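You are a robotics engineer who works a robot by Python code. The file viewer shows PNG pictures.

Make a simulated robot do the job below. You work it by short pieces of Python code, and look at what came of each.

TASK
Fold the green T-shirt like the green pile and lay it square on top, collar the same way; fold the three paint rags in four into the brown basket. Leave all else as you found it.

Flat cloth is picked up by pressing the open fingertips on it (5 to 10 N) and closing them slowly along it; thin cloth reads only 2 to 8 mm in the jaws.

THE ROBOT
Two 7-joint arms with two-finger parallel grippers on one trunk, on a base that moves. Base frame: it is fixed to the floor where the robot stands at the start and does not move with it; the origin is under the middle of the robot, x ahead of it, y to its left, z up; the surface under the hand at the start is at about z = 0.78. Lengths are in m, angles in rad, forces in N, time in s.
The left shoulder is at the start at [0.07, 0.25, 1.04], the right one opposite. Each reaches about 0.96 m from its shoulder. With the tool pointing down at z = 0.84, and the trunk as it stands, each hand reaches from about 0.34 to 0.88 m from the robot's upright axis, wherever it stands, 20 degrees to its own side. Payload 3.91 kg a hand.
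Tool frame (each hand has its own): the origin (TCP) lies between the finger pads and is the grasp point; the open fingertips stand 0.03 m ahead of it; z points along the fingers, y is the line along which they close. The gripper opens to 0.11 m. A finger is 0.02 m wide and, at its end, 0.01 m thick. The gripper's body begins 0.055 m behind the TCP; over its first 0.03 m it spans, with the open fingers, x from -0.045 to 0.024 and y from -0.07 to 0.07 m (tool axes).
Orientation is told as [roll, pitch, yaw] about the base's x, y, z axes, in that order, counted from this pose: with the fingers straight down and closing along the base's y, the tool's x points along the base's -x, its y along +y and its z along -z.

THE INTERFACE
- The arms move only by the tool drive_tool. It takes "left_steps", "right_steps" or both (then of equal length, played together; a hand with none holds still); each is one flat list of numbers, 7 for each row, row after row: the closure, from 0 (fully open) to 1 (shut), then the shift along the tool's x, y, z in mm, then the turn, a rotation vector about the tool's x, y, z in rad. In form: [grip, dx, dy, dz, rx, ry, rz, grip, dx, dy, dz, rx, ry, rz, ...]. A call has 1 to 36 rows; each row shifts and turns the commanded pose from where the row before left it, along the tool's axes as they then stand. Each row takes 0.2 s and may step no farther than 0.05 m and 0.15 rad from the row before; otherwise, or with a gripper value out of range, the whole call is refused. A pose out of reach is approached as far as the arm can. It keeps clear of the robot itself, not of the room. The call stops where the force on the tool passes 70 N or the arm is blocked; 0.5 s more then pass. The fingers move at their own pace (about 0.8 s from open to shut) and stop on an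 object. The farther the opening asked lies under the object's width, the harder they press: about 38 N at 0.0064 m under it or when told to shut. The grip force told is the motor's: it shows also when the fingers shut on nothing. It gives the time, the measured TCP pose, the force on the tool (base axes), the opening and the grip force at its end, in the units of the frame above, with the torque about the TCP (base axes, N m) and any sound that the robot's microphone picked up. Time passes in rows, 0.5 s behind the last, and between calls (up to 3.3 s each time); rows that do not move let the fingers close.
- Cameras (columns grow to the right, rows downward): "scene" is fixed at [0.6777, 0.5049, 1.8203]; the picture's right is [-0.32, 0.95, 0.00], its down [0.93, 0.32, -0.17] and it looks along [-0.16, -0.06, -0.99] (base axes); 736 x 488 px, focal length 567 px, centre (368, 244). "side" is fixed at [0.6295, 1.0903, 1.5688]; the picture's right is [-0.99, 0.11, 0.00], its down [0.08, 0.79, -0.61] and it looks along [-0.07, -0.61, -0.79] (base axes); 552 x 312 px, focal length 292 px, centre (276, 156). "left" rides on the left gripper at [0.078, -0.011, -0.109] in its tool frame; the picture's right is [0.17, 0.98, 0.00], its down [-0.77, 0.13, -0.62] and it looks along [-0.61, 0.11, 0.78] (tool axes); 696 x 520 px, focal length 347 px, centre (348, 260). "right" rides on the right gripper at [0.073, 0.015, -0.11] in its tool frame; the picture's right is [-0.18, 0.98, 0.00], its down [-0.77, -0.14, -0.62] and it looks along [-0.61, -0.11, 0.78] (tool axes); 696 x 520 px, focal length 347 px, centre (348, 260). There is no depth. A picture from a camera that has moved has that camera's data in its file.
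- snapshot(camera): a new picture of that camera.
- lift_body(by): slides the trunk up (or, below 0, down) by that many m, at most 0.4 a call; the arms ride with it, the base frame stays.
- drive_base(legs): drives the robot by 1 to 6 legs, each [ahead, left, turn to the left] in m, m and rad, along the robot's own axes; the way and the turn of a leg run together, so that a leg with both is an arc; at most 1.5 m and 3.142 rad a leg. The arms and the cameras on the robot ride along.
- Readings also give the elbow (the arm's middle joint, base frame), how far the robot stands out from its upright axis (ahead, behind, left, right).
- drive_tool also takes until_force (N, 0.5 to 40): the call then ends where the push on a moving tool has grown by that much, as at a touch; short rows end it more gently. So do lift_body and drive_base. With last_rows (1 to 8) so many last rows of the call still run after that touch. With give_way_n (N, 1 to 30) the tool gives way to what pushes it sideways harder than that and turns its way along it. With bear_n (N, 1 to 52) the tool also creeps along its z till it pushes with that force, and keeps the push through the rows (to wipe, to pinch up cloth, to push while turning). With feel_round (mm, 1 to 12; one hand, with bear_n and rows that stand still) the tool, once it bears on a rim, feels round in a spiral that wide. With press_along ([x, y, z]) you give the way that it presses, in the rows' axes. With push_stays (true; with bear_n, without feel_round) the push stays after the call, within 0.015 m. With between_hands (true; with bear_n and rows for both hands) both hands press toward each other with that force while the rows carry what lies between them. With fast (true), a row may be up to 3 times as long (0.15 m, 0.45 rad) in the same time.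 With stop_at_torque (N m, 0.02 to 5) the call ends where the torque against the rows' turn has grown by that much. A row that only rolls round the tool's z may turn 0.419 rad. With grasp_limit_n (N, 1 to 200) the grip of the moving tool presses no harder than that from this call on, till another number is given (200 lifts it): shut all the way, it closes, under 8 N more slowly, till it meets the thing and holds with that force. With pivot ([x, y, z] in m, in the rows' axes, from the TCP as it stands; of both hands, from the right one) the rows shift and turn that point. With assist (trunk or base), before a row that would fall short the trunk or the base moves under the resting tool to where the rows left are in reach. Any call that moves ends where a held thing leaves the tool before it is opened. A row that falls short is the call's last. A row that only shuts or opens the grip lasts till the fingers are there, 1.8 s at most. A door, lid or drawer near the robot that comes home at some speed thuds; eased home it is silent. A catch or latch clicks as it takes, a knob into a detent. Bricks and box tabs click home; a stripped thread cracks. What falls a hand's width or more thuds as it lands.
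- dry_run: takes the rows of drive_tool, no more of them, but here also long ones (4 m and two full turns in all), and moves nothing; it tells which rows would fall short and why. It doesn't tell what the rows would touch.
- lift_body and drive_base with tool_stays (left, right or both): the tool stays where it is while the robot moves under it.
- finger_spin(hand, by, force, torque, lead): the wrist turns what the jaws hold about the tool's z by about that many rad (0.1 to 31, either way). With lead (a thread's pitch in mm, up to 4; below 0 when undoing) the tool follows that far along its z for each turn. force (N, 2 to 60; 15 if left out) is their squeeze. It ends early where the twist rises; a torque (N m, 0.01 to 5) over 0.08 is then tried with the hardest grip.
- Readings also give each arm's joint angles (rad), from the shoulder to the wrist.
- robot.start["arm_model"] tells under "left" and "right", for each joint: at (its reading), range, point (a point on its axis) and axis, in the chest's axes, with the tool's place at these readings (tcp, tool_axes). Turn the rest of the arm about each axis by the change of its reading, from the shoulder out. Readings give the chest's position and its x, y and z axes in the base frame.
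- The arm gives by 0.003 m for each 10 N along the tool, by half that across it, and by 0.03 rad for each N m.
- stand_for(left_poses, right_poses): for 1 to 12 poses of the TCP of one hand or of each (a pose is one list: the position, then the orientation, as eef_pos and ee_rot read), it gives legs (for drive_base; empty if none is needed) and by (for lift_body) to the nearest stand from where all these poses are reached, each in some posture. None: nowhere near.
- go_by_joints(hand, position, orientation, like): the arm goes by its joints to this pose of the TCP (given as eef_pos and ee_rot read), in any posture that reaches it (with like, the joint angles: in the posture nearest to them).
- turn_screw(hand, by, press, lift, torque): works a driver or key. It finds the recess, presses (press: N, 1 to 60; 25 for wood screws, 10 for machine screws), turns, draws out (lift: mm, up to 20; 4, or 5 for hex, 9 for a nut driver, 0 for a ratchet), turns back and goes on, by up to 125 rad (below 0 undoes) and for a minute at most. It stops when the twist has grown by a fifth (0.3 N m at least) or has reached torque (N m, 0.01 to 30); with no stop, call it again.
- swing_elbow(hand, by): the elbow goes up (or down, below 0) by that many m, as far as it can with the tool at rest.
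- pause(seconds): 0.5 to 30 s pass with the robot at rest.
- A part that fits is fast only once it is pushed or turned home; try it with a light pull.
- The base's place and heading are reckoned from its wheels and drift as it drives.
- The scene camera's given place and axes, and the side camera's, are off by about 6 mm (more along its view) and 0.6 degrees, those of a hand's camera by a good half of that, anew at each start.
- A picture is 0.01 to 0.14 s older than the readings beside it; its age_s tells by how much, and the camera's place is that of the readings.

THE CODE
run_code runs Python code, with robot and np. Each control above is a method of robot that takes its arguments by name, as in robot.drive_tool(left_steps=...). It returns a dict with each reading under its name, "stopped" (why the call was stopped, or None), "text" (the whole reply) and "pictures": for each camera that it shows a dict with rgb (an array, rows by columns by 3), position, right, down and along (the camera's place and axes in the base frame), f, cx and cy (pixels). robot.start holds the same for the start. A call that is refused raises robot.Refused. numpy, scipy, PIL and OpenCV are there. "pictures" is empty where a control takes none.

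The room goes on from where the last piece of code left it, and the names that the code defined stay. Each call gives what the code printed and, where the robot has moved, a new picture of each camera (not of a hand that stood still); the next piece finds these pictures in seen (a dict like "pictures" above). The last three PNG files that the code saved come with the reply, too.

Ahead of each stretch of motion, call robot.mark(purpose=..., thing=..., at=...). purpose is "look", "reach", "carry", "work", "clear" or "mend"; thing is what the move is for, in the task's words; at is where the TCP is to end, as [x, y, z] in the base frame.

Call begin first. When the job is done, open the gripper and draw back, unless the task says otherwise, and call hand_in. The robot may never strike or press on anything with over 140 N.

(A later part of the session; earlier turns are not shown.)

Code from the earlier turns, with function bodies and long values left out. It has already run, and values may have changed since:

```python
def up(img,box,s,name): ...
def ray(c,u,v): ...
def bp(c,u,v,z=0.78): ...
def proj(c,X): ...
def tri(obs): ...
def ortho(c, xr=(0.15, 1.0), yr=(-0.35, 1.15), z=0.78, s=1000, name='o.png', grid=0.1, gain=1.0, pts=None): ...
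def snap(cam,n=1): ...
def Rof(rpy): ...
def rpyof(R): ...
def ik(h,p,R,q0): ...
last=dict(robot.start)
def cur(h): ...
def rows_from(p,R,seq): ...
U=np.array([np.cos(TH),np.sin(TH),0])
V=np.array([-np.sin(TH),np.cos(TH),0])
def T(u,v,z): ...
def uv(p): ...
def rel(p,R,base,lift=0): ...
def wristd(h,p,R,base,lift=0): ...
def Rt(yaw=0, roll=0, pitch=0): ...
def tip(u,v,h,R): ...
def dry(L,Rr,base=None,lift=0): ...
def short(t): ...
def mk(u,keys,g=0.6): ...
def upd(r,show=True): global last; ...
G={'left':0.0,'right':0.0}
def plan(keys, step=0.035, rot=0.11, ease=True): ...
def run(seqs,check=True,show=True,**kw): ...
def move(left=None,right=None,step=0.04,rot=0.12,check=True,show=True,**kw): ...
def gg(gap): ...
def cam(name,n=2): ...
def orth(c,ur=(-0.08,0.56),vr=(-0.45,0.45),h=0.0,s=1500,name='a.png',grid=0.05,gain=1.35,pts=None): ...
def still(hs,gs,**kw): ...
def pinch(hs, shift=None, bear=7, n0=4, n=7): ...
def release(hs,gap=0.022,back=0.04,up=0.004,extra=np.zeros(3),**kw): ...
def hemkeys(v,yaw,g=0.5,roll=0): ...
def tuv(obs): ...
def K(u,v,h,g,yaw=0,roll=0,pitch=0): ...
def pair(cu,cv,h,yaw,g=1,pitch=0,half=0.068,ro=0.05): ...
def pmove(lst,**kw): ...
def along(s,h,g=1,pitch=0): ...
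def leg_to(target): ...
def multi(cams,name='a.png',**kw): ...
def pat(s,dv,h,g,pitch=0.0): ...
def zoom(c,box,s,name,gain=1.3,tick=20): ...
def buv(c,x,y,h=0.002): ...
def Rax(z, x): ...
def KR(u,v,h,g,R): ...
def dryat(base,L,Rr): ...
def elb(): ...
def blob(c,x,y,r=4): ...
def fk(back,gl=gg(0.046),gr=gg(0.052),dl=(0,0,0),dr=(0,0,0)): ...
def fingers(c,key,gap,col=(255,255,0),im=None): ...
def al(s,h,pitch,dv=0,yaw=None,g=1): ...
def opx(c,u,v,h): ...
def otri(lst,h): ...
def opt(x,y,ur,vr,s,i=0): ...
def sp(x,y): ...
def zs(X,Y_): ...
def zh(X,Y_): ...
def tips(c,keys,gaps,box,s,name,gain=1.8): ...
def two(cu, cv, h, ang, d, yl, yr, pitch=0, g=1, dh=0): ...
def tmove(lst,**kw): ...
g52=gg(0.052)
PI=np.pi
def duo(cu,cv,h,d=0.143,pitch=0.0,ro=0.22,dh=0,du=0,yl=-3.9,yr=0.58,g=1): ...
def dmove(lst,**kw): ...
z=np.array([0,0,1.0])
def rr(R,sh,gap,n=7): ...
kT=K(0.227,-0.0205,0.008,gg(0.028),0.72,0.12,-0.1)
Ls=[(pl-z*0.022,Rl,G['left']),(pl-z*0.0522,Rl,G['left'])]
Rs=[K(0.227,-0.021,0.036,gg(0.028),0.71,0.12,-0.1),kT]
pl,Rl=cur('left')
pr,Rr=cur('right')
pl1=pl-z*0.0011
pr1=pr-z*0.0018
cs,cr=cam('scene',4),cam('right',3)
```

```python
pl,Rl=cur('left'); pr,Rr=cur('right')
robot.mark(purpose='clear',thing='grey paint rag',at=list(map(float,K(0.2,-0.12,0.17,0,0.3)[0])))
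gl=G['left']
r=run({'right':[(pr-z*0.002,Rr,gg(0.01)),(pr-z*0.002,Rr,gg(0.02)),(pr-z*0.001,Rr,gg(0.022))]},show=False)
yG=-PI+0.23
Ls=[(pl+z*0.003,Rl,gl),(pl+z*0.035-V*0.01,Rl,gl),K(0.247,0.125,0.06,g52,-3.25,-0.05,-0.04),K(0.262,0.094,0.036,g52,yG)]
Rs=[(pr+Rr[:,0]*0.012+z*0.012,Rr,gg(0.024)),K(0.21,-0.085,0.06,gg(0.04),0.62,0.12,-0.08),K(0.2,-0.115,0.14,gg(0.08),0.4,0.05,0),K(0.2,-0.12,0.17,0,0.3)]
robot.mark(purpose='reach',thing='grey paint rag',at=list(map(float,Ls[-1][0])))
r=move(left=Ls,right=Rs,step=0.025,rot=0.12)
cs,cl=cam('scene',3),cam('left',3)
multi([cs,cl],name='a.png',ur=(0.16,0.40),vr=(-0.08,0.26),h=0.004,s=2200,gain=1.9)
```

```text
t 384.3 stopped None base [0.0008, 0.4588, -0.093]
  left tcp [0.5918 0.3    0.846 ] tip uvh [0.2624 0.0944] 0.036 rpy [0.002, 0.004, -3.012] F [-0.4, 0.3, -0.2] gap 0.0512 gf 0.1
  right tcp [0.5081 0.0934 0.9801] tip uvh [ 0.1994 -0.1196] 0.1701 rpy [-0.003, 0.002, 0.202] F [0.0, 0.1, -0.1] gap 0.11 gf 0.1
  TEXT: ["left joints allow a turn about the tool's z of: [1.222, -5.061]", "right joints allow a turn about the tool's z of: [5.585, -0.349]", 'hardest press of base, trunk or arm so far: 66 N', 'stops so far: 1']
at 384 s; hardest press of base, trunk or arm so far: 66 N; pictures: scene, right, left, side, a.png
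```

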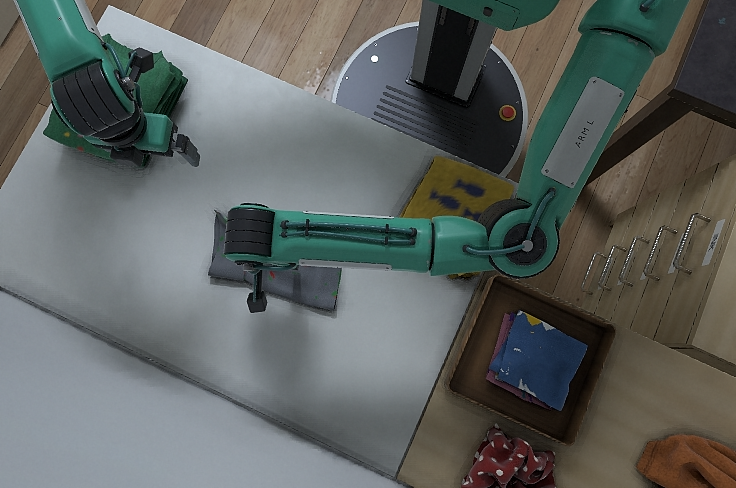

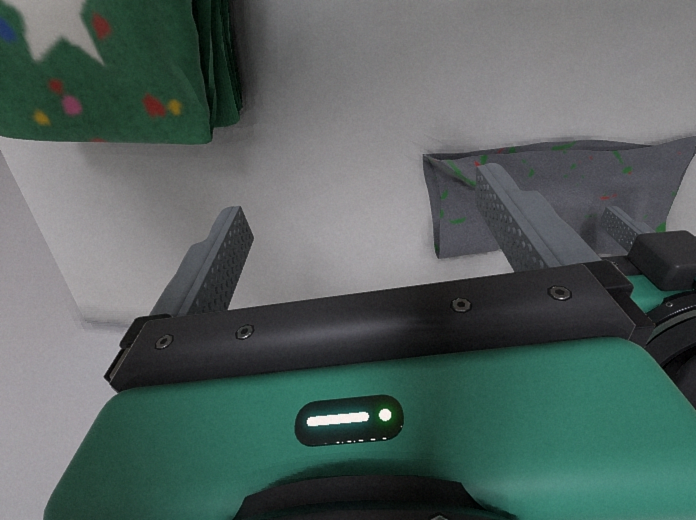

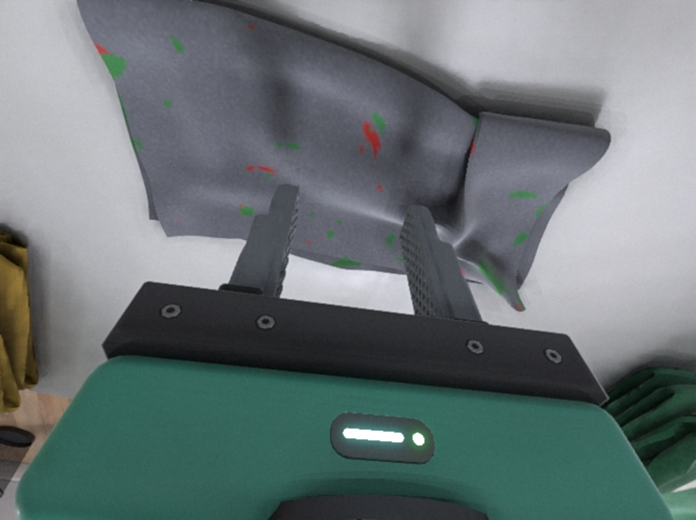

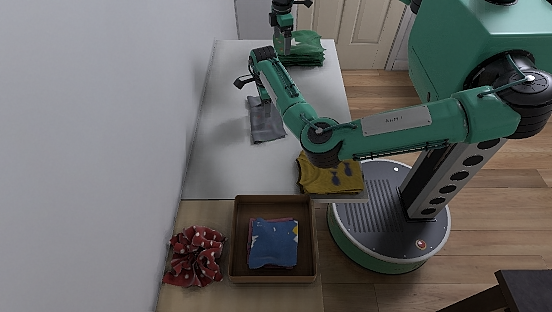

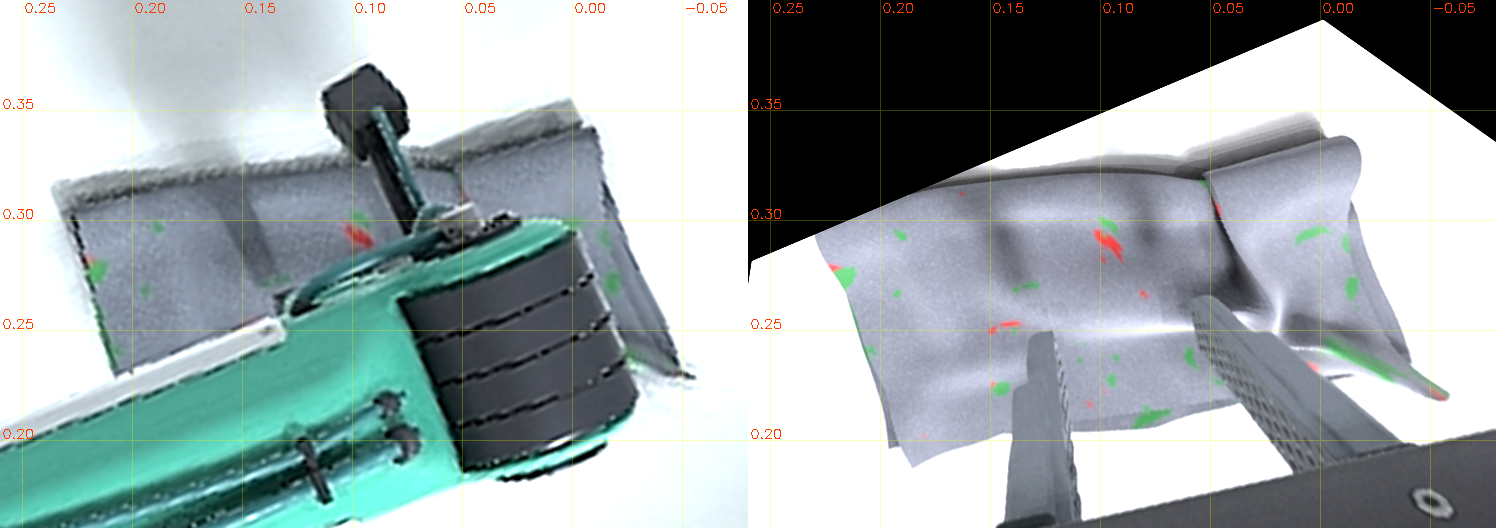

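```python
k=K(0.263,0.0915,0.008,g52,yG)
robot.mark(purpose='work',thing='grey paint rag',at=list(map(float,k[0])))
r=move(left=[k],step=0.015,show=False)
r=pinch(['left'],bear=7,n0=4,n=7)
if last['left_finger_gap']>0.0015:
    robot.mark(purpose='carry',thing='grey paint rag',at=list(map(float,K(0.245,0.2,0.19,1,-PI)[0])))
    r=move(left=[K(0.263,0.093,0.06,1,yG-0.02),K(0.257,0.11,0.14,1,yG-0.1),K(0.245,0.2,0.19,1,-PI)],step=0.025)
cs,cd,cl,cr=[cam(n,2) for n in('scene','side','left','right')]
zoom(cd,(235,75,310,140),13,'a.png',2.0,10)
zoom(cl,(270,45,450,270),4.4,'b.png',1.8,10)
```

```text
pressed 0 [('left', [-0.4, 1.3, 9.0], np.float64(0.0021))]
t 389.5 stopped None base [0.0008, 0.4587, -0.093]
  left tcp [0.5925 0.2963 0.8124] tip uvh [0.2634 0.0908] 0.0024 rpy [-0.002, 0.002, -3.007] F [-0.4, -0.8, 6.8] gap 0.0062 gf 28.1
  right tcp [0.508 0.093 0.98 ] tip uvh [ 0.1993 -0.12  ] 0.17 rpy [-0.003, 0.002, 0.202] F [-0.1, 0.1, 0.1] gap 0.11 gf 0.2
  TEXT: ["left joints allow a turn about the tool's z of: [1.222, -5.061]", 'hardest press of base, trunk or arm so far: 66 N', 'stops so far: 1']
t 392.1 stopped None base [0.0008, 0.4587, -0.093]
  left tcp [0.5854 0.4087 0.996 ] tip uvh [0.2452 0.2018] 0.186 rpy [0.004, 0.002, 3.039] F [0.3, -0.1, -0.3] gap 0.0034 gf 16.3
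  right tcp [0.5083 0.093  0.9801] tip uvh [ 0.1996 -0.1199] 0.1701 rpy [-0.002, 0.002, 0.202] F [0.3, 0.4, 0.1] gap 0.11 gf 0.1
  TEXT: ["left joints allow a turn about the tool's z of: [1.047, -4.887]", 'hardest press of base, trunk or arm so far: 66 N', 'stops so far: 1']
at 393 s; hardest press of base, trunk or arm so far: 66 N; pictures: scene, left, side, a.png, b.png
```

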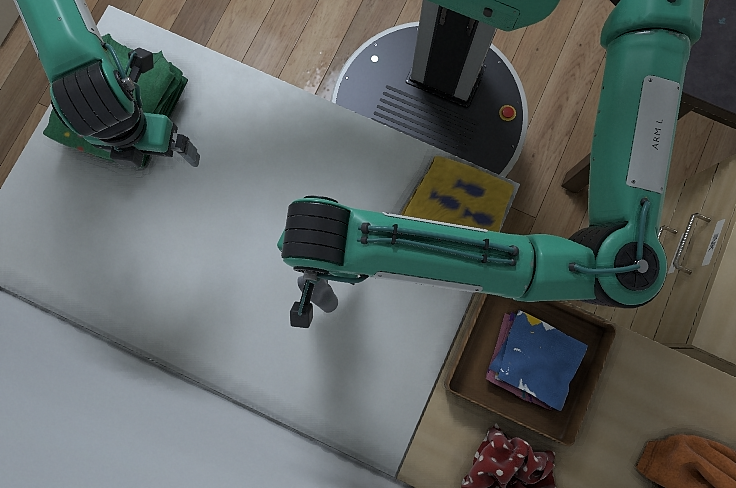

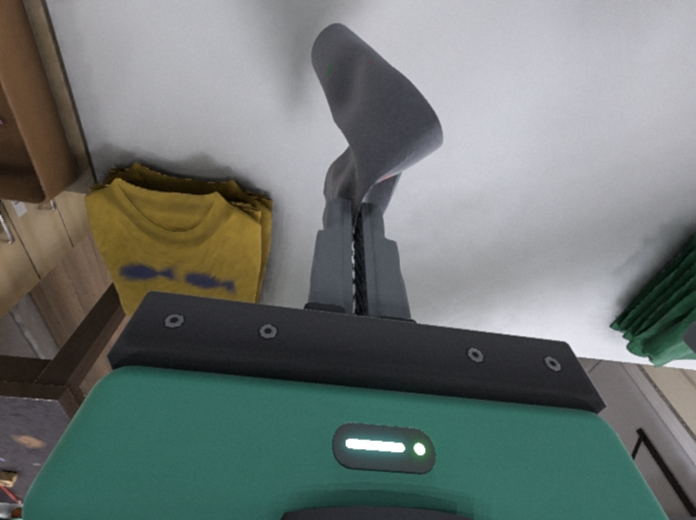

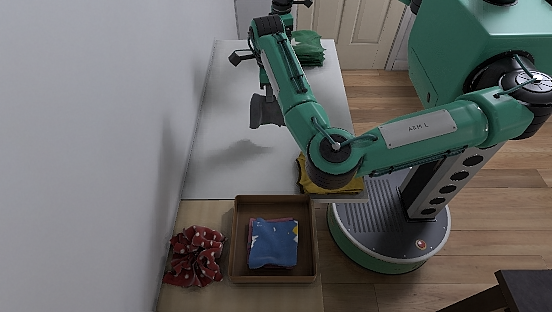

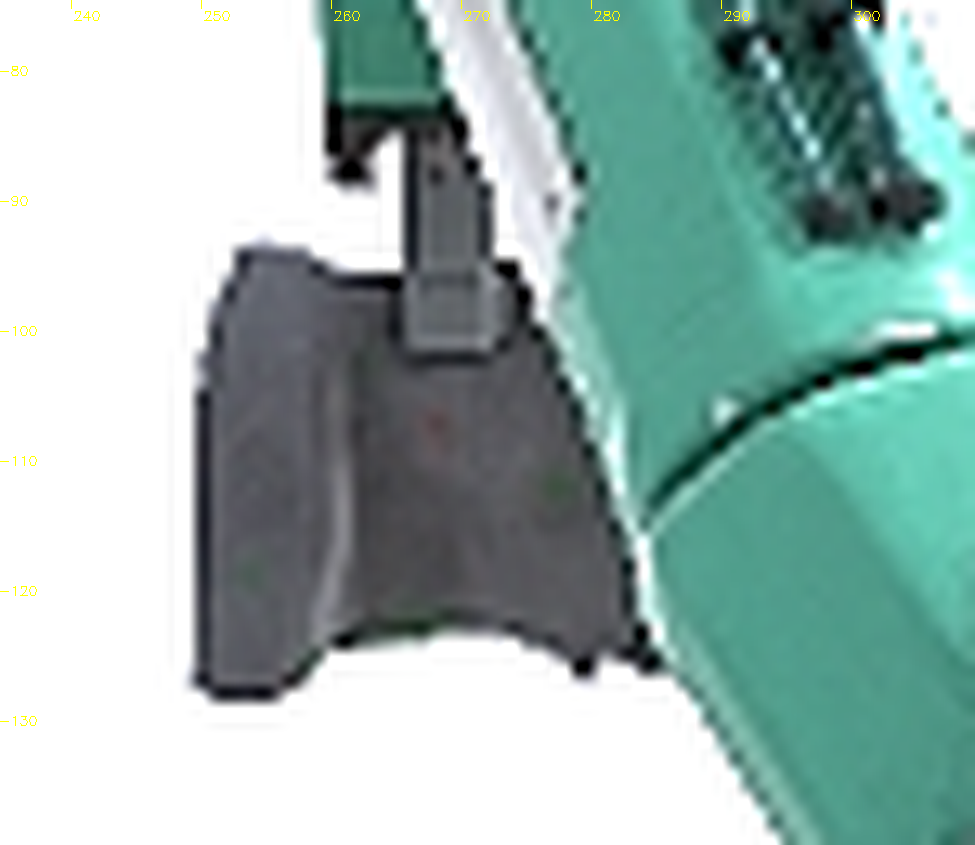

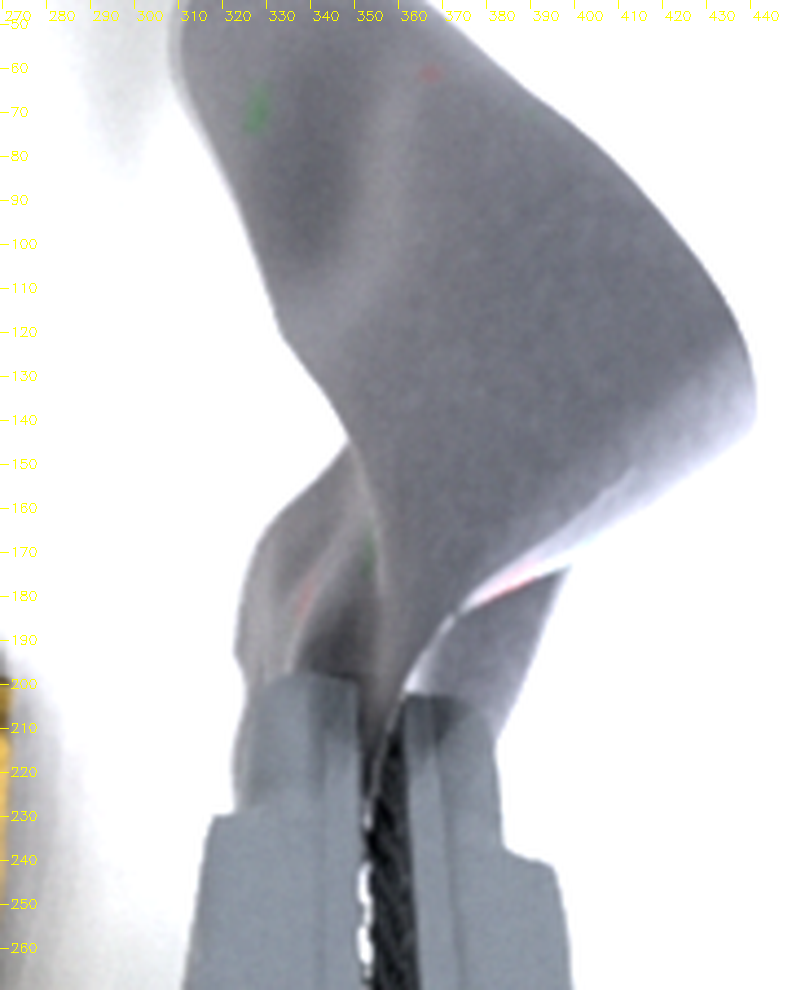

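```python
Ls=[K(0.239,0.36,0.2,1,-PI,-0.02),K(0.235,0.49,0.19,1,-PI,-0.12),K(0.234,0.535,0.15,1,-PI,-0.27),K(0.234,0.548,0.126,1,-PI,-0.36),K(0.234,0.577,0.105,1,-PI,-0.4),K(0.234,0.606,0.078,1,-PI,-0.42),K(0.234,0.626,0.052,1,-PI,-0.4),K(0.234,0.632,0.036,1,-PI,-0.35)]
robot.mark(purpose='carry',thing='grey paint rag',at=list(map(float,Ls[-1][0])))
r=move(left=Ls,step=0.022,rot=0.1)
cs,cl=cam('scene',3),cam('left',2)
orth(cs,name='a.png',ur=(0.1,0.38),vr=(0.44,0.72),h=0.035,s=3000,gain=1.7)
zoom(cl,(170,20,620,330),2.8,'b.png',1.8)
```

```text
t 399.5 stopped None base [0.0008, 0.4588, -0.093]
  left tcp [0.616  0.8485 0.8452] tip uvh [0.2321 0.6323] 0.037 rpy [0.351, -0.003, 3.047] F [0.1, 0.1, 0.2] gap 0.0031 gf 16.0
  right tcp [0.5085 0.0939 0.9805] tip uvh [ 0.1997 -0.119 ] 0.1705 rpy [-0.003, 0.002, 0.202] F [0.1, -0.3, -0.4] gap 0.11 gf 0.0
  TEXT: ["left joints allow a turn about the tool's z of: [0.0, -5.934]", 'hardest press of base, trunk or arm so far: 66 N', 'stops so far: 1']
at 400 s; hardest press of base, trunk or arm so far: 66 N; pictures: scene, left, side, a.png, b.png
```

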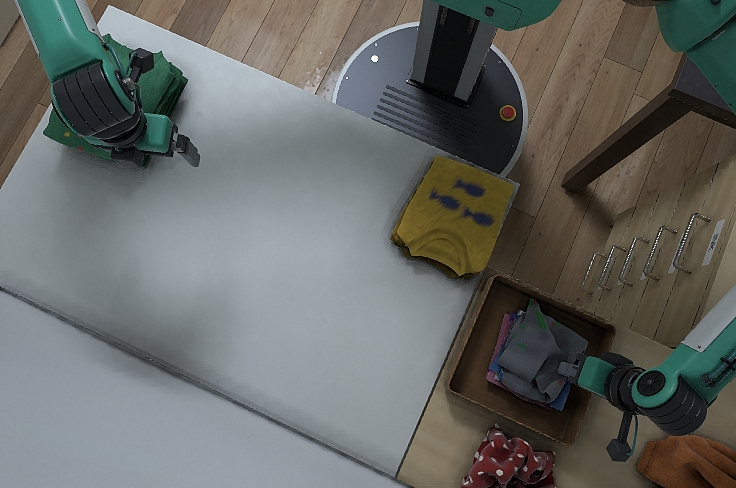

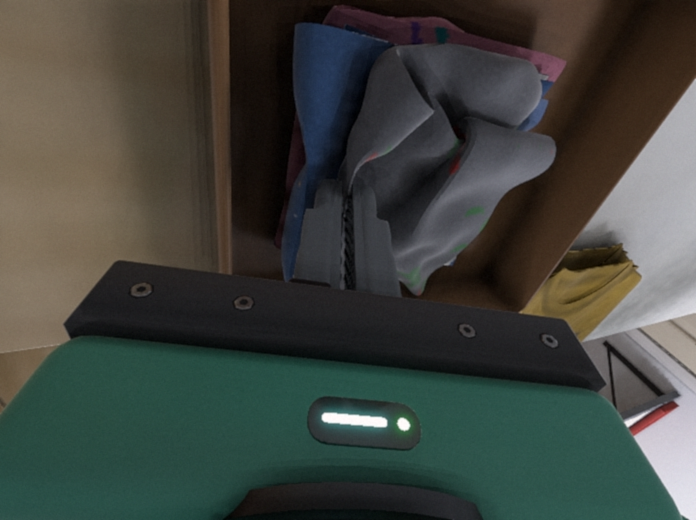

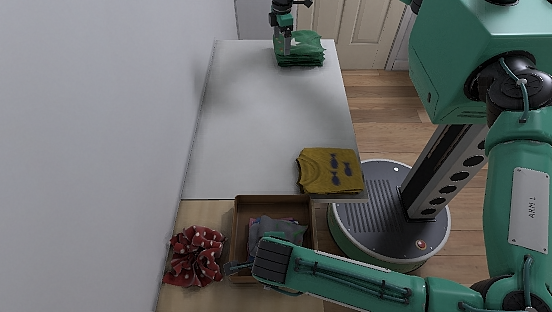

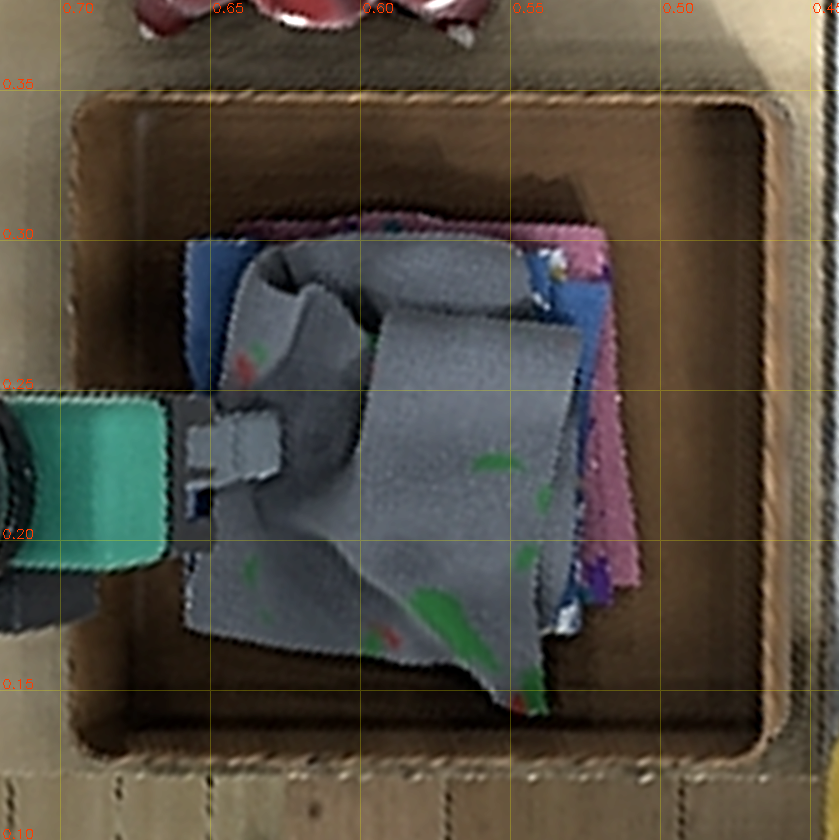

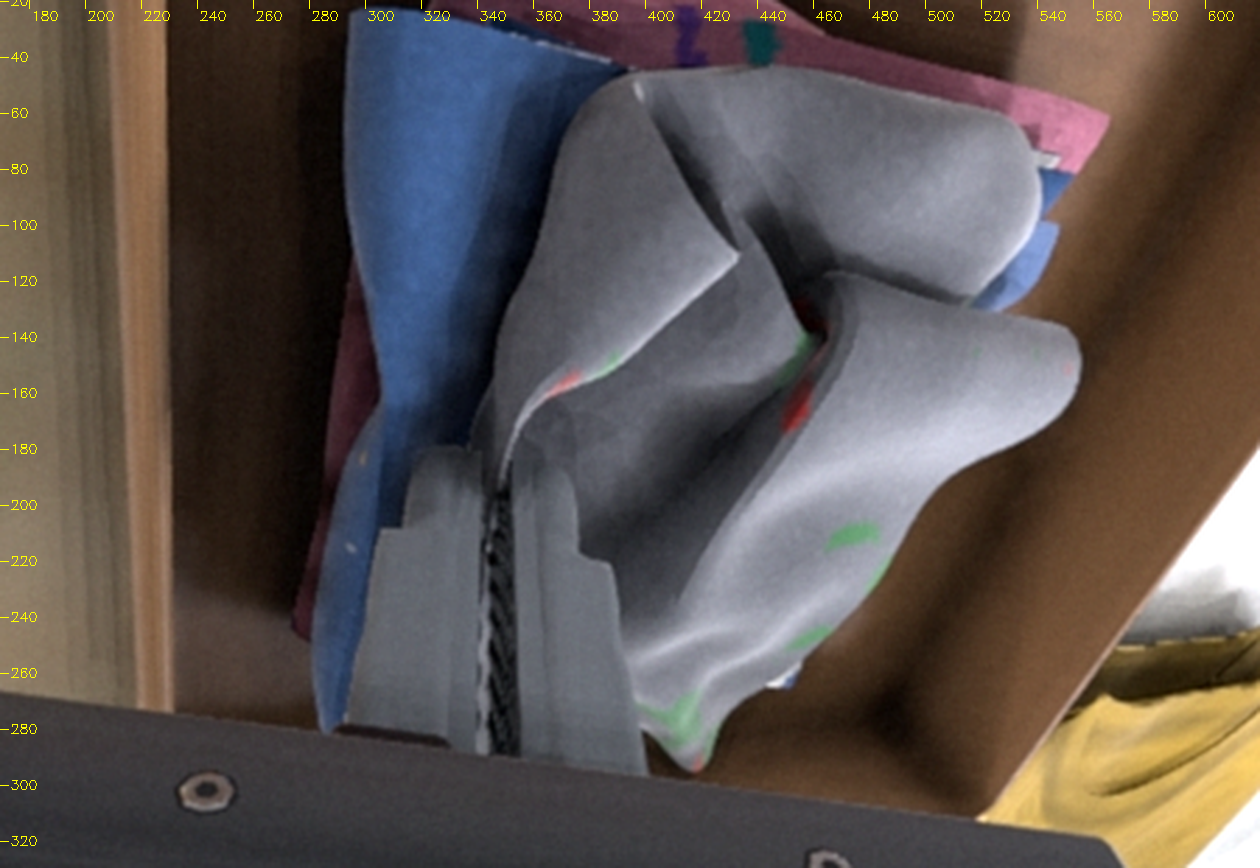

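```python
cs=cam('scene',10); cd=cam('side',8); cl=cam('left',5)
zoom(cs,(480,290,600,420),8,'a.png',2.2,10)
zoom(cd,(235,205,315,260),14,'b.png',2.2,10)
b_=((0.1,0.38),(0.44,0.72),3000)
def so(x,y): return opx(cs,*opt(x,y,*b_),0.035)
def lz(x,y): return (170+x/2.8-0.5,20+y/2.8-0.5)
for nm,s_,l_ in[('green crescent',(497,462),(853,535)),('edge green',(545,497),(880,575)),('edge green2',(527,557),(810,637)),('E tip',(535,712),(697,768)),('top far corner',(580,330),(1070,335)),('tube start',(385,310),(835,272)),('peak',(305,288),(738,255)),('red',(245,367),(565,383)),('green valley',(368,340),(797,355)),('bottom far corner',(525,250),(1010,120))]:
    print(nm,tuv([(cs,*so(*s_)),(cl,*lz(*l_))]))
```

```text
green crescent (array([0.2257, 0.554 , 0.0376]), [array([ 0.3, -0.2]), array([ 0.7, -1.1])])
edge green (array([0.2137, 0.5386, 0.0352]), [array([ 0.3, -0.2]), array([ 0.7, -1.1])])
edge green2 (array([0.1937, 0.5454, 0.0309]), [array([ 0.1, -0. ]), array([ 0.2, -0.2])])
E tip (array([0.1383, 0.5468, 0.0159]), [array([ 0.5, -0.2]), array([ 0.8, -1.1])])
top far corner (array([0.2689, 0.5261, 0.0389]), [array([ 0.4, -0.6]), array([ 1.6, -2.7])])
tube start (array([0.2768, 0.5891, 0.0447]), [array([ 0.2, -0.2]), array([ 0.5, -1.2])])
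peak (array([0.2824, 0.6132, 0.0538]), [array([ 0.9, -1.2]), array([ 3.1, -7.4])])
red (array([0.2596, 0.6329, 0.0508]), [array([-0.3,  0.3]), array([-0.9,  1.8])])
green valley (array([0.2664, 0.5938, 0.0489]), [array([ 0.5, -0.5]), array([ 1.5, -2.9])])
bottom far corner (array([0.2968, 0.5475, 0.0243]), [array([-0.1,  0.3]), array([-0.4,  1. ])])
at 400 s; hardest press of base, trunk or arm so far: 66 N; pictures: a.png, b.png
```

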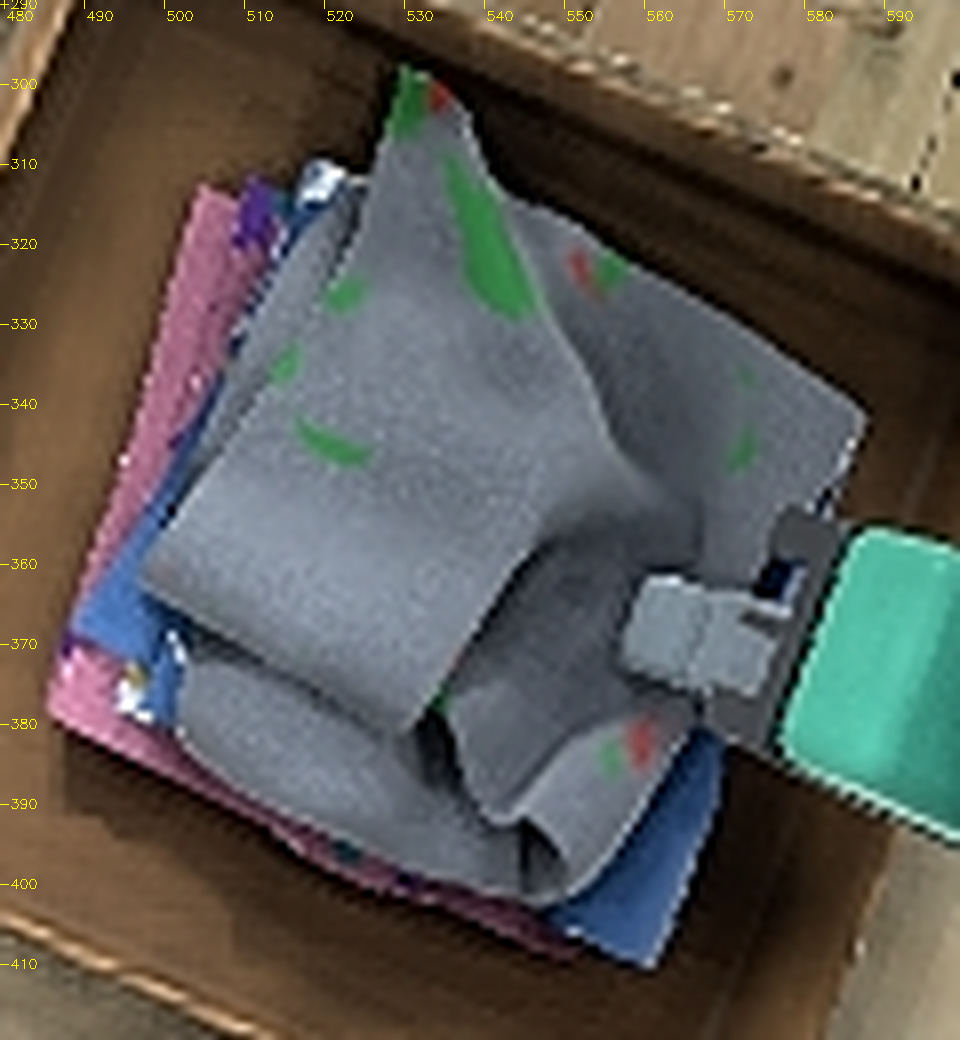

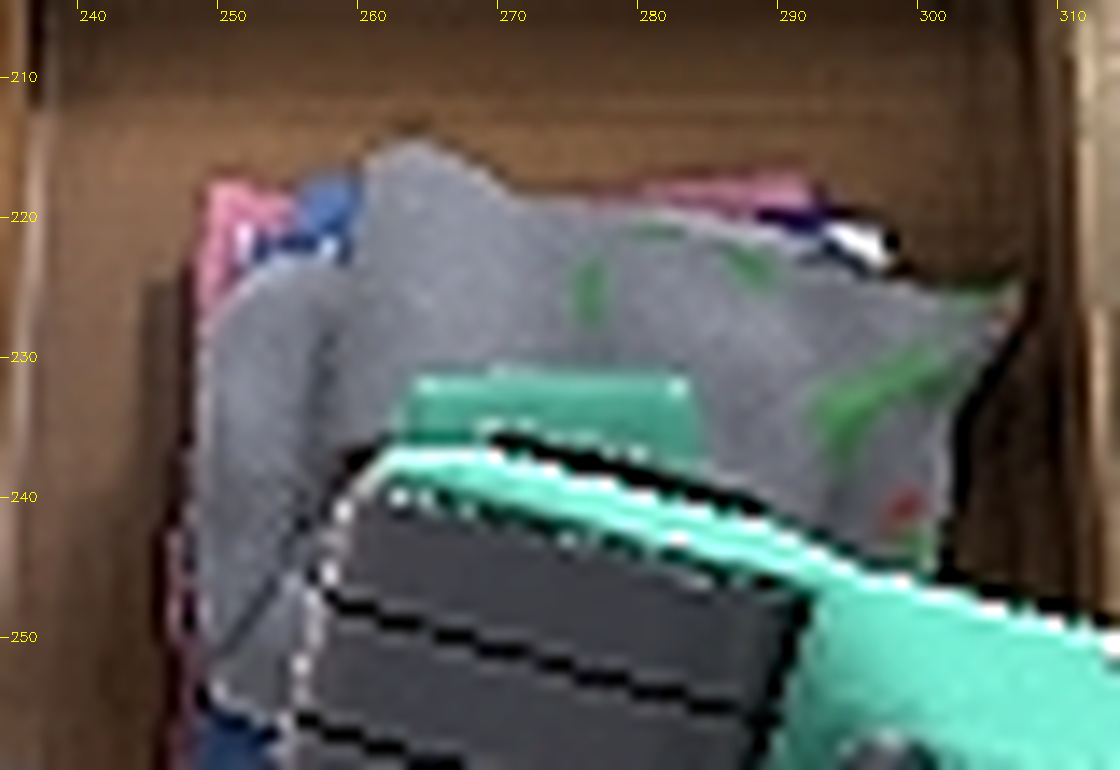

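```python
Ls=[K(0.234,0.639,0.039,1,-PI+0.2,-0.46),K(0.235,0.645,0.036,1,-PI+0.35,-0.56)]
robot.mark(purpose='mend',thing='grey paint rag',at=list(map(float,Ls[-1][0])))
r=move(left=Ls,step=0.006,rot=0.07)
cs,cl=cam('scene',5),cam('left',2)
orth(cs,name='a.png',ur=(0.1,0.38),vr=(0.44,0.72),h=0.035,s=3000,gain=2.0)
zoom(cl,(170,20,620,330),2.8,'b.png',1.8)
```

```text
t 401.4 stopped None base [0.0008, 0.4587, -0.093]
  left tcp [0.6219 0.866  0.8409] tip uvh [0.2363 0.6448] 0.0354 rpy [0.527, -0.18, -2.941] F [-0.1, -0.1, 0.7] gap 0.0031 gf 16.0
  right tcp [0.5086 0.094  0.9802] tip uvh [ 0.1998 -0.1189] 0.1702 rpy [-0.003, 0.003, 0.202] F [-0.1, 0.0, -0.2] gap 0.11 gf 0.0
  TEXT: ["left joints allow a turn about the tool's z of: [0.175, -5.76]", 'hardest press of base, trunk or arm so far: 66 N', 'stops so far: 1']
at 401 s; hardest press of base, trunk or arm so far: 66 N; pictures: scene, left, side, a.png, b.png
```

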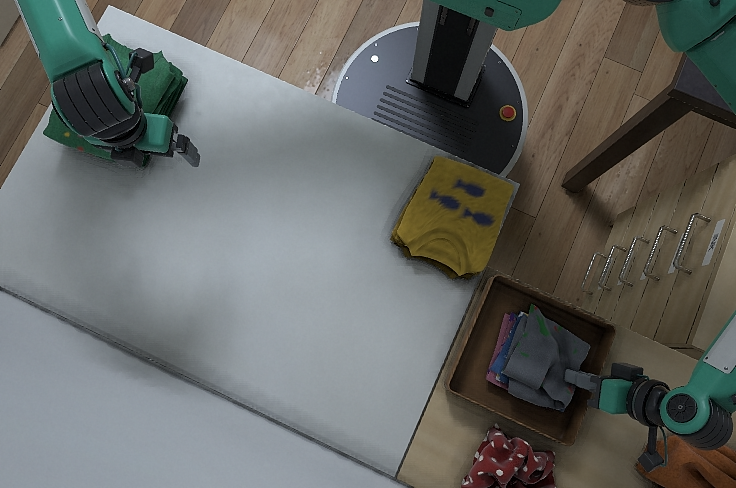

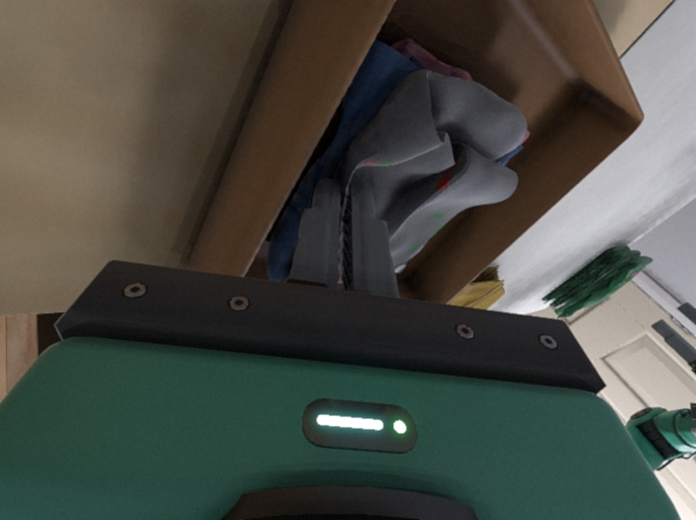

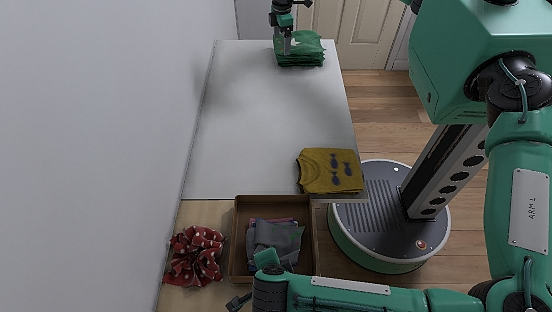

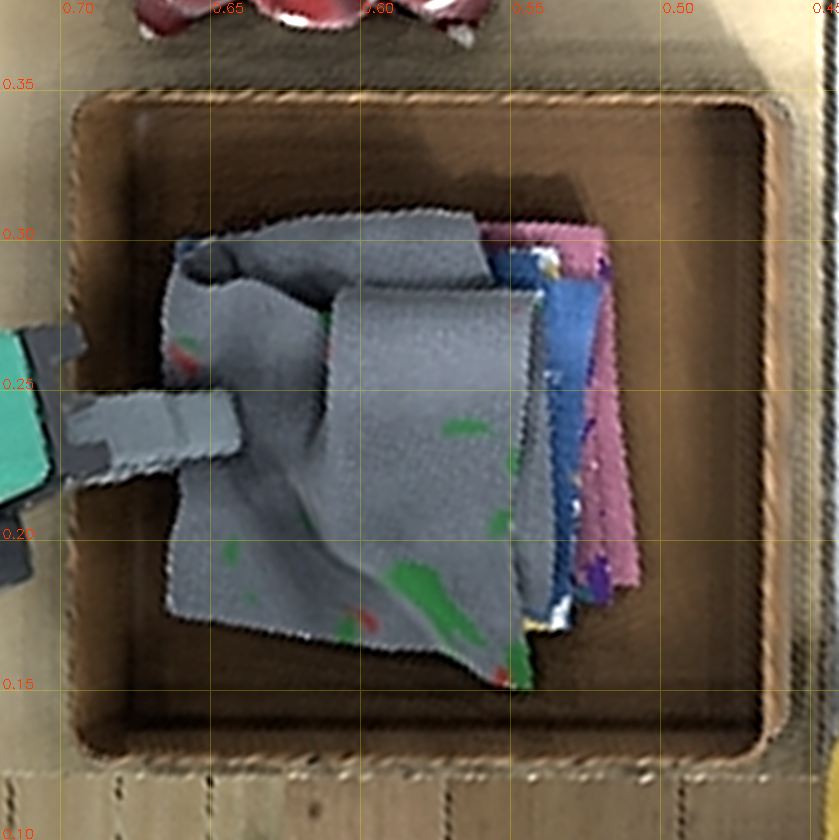

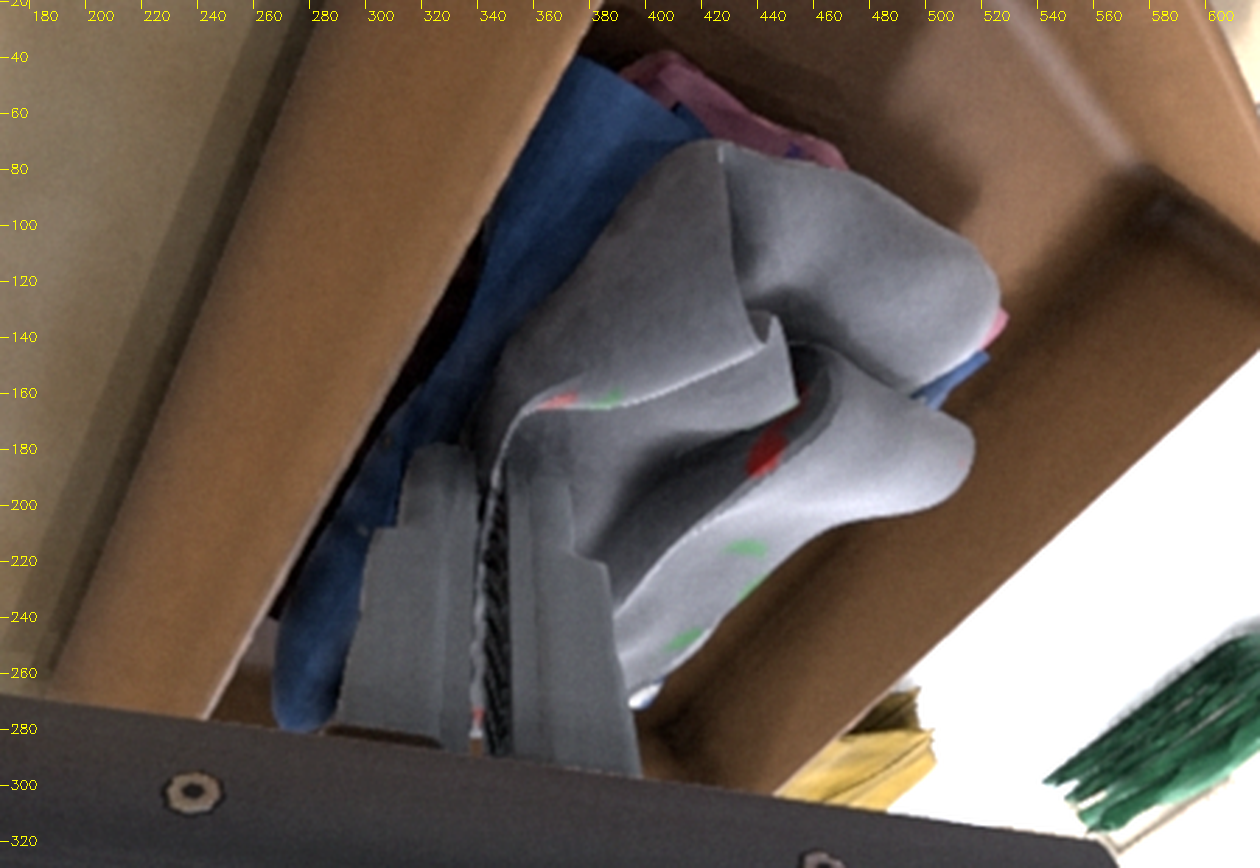

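```python
p,R=cur('left')
robot.mark(purpose='clear',thing='grey paint rag',at=list(map(float,p-R[:,2]*0.06)))
r=release(['left'],gap=0.022,back=0.06,up=0.007)
cs,cl,cd=cam('scene',8),cam('left',4),cam('side',6)
orth(cs,name='a.png',ur=(0.1,0.38),vr=(0.44,0.72),h=0.035,s=3000,gain=2.0)
zoom(cl,(220,20,560,280),3.6,'b.png',1.8)
zoom(cd,(235,205,315,275),13,'c.png',2.2,10)
```

```text
t 403.0 stopped None base [0.0008, 0.4587, -0.093]
  left tcp [0.6243 0.8978 0.8992] tip uvh [0.2355 0.6767] 0.0937 rpy [0.527, -0.182, -2.941] F [-0.5, -0.2, 0.0] gap 0.022 gf 0.1
  right tcp [0.5086 0.0939 0.9804] tip uvh [ 0.1998 -0.119 ] 0.1704 rpy [-0.003, 0.002, 0.202] F [0.1, -0.5, 0.5] gap 0.11 gf 0.1
  TEXT: ["left joints allow a turn about the tool's z of: [0.175, -5.76]", 'hardest press of base, trunk or arm so far: 66 N', 'stops so far: 1']
at 403 s; hardest press of base, trunk or arm so far: 66 N; pictures: scene, left, side, a.png, b.png, c.png
```

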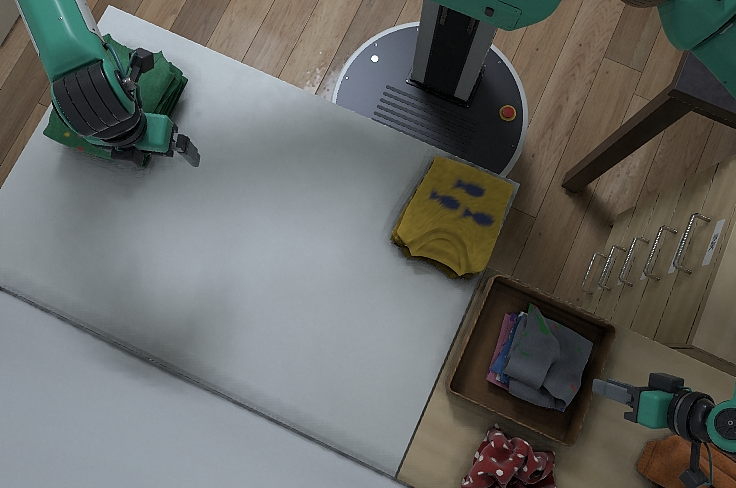

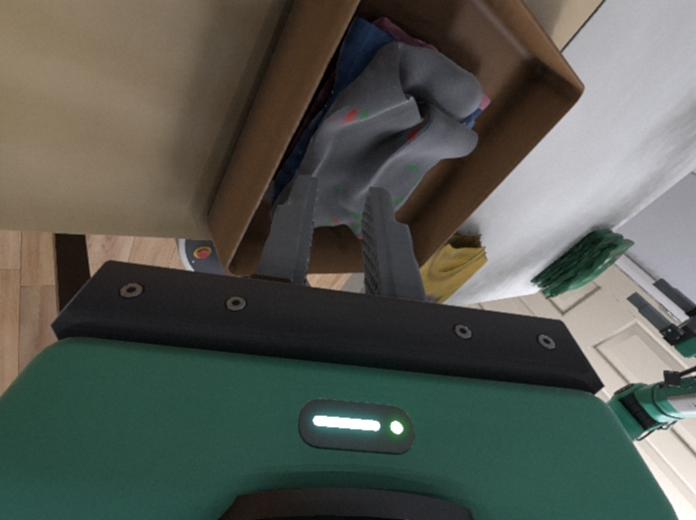

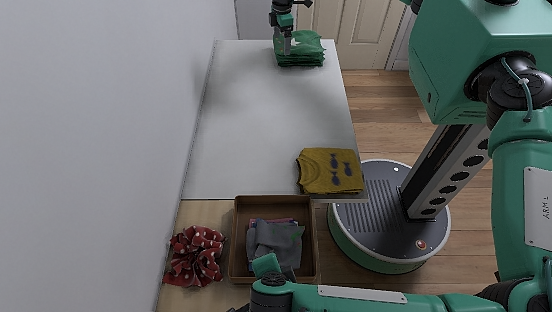

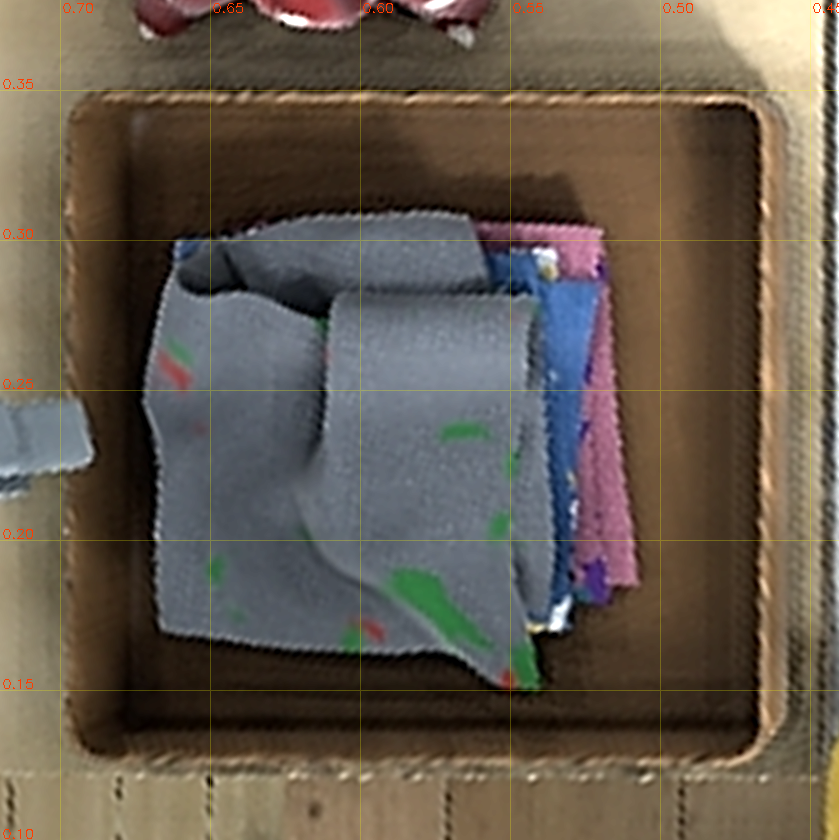

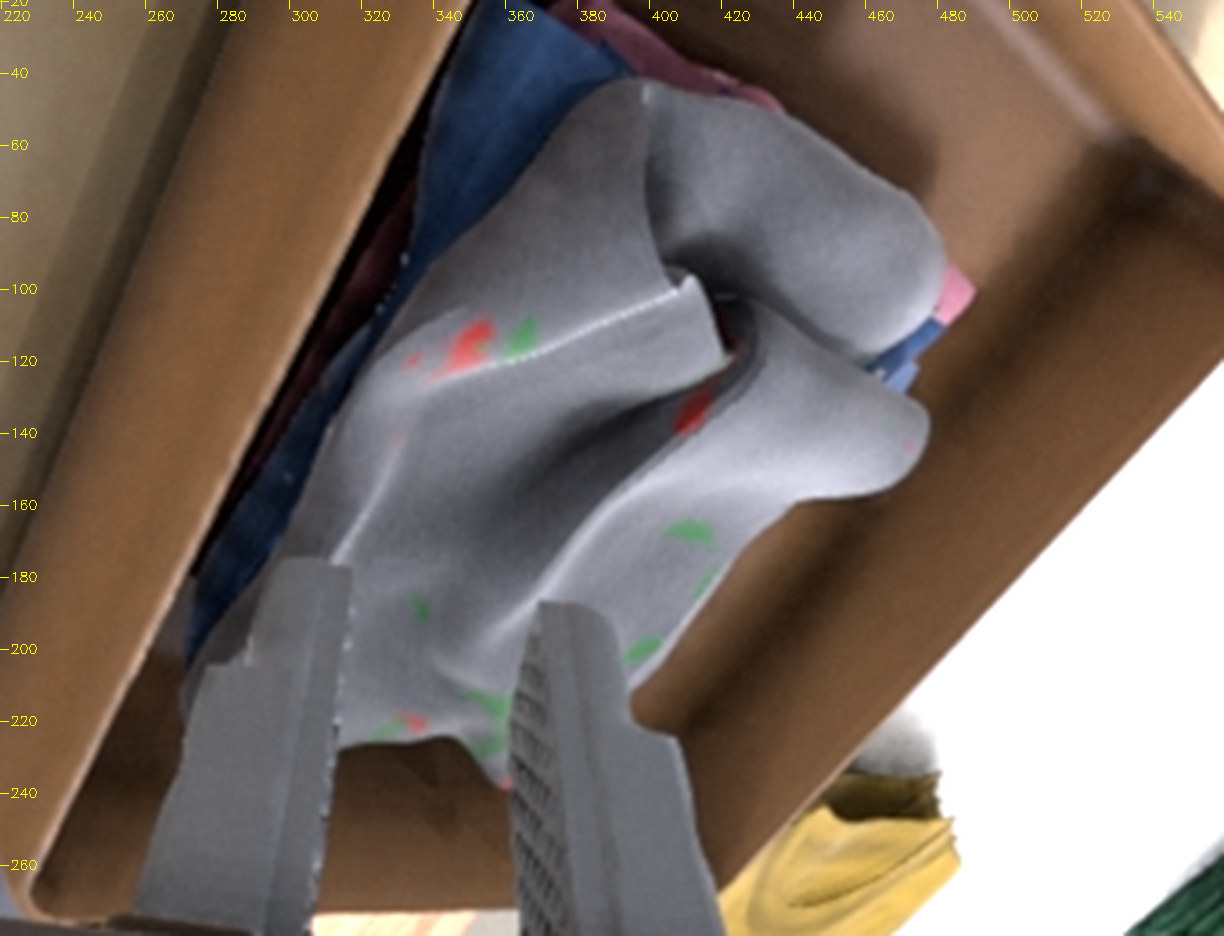

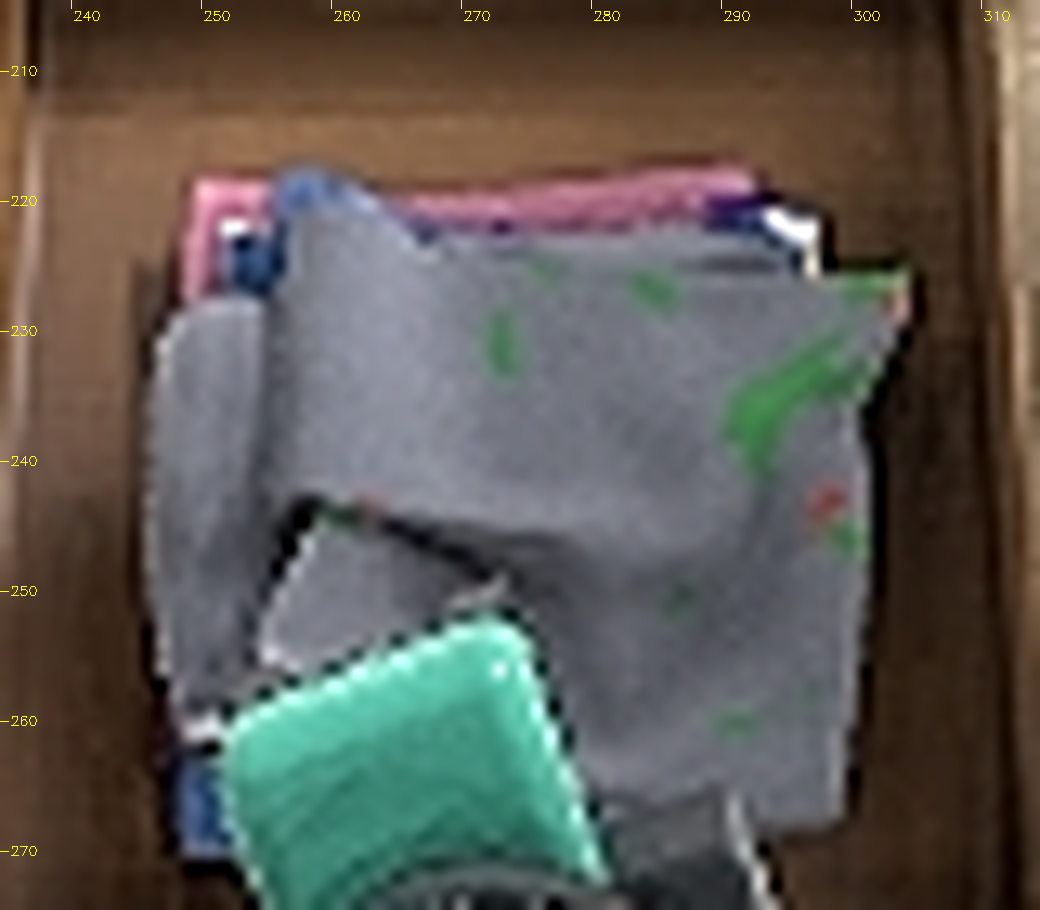

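```python
def lz2(x,y): return (220+x/3.6-0.5,20+y/3.6-0.5)
def dz(x,y): return (235+x/13-0.5,205+y/13-0.5)
for nm,s_,l_,d_ in[('green crescent',(463,432),(690,530),(502,345)),('edge green2',(500,523),(643,650),(652,288)),('green at kink',(321,322),(722,362),(330,512)),('red in kink',(329,352),(692,410),(368,503)),('red on fold',(175,370),(472,345),None),('top far corner',(535,295),(905,400),(275,195)),('near red',(373,628),(412,722),(828,502)),('fold top corner',(190,290),(680,290),None),('fold bottom corner',(180,258),(648,88),None),('bottom far corner',(468,215),(930,215),(165,325))]:
    o=[(cs,*so(*s_)),(cl,*lz2(*l_))]
    if d_: o.append((cd,*dz(*d_)))
    print(nm,tuv(o))
```

```text
green crescent (array([0.2347, 0.5671, 0.03  ]), [array([ 0.3, -0.4]), array([ 0.3, -0.7]), array([-0.1, -0. ])])
edge green2 (array([0.2036, 0.5547, 0.0301]), [array([ 0.4, -0.7]), array([ 0.2, -0.6]), array([-0.4, -0. ])])
green at kink (array([0.2711, 0.6094, 0.0465]), [array([ 0.4, -1.3]), array([-0.1, -0.4]), array([-0.9,  0. ])])
red in kink (array([0.2621, 0.6072, 0.0455]), [array([ 0.3, -0.7]), array([ 0.5, -0.8]), array([-0.3,  0. ])])
red on fold (array([0.2578, 0.6578, 0.046 ]), [array([-0.1,  0.2]), array([-0.3,  0.4])])
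top far corner (array([0.2806, 0.5398, 0.0376]), [array([-0.4, -1. ]), array([ 5.7, -2.4]), array([0.8, 1.1])])
near red (array([0.1679, 0.5991, 0.0224]), [array([ 0.1, -0.4]), array([-0.1,  0.2]), array([-0.4,  0.1])])
fold top corner (array([0.2829, 0.6466, 0.0649]), [array([ 0.5, -1. ]), array([ 2.4, -3.7])])
fold bottom corner (array([0.2962, 0.6552, 0.0486]), [array([-0.4,  0.9]), array([-1.9,  3.5])])
bottom far corner (array([0.3065, 0.5642, 0.031 ]), [array([-0.1, -1.2]), array([ 1.9, -0.6]), array([-0.4,  0.5])])
at 403 s; hardest press of base, trunk or arm so far: 66 N; pictures: none, as the robot has not moved
```

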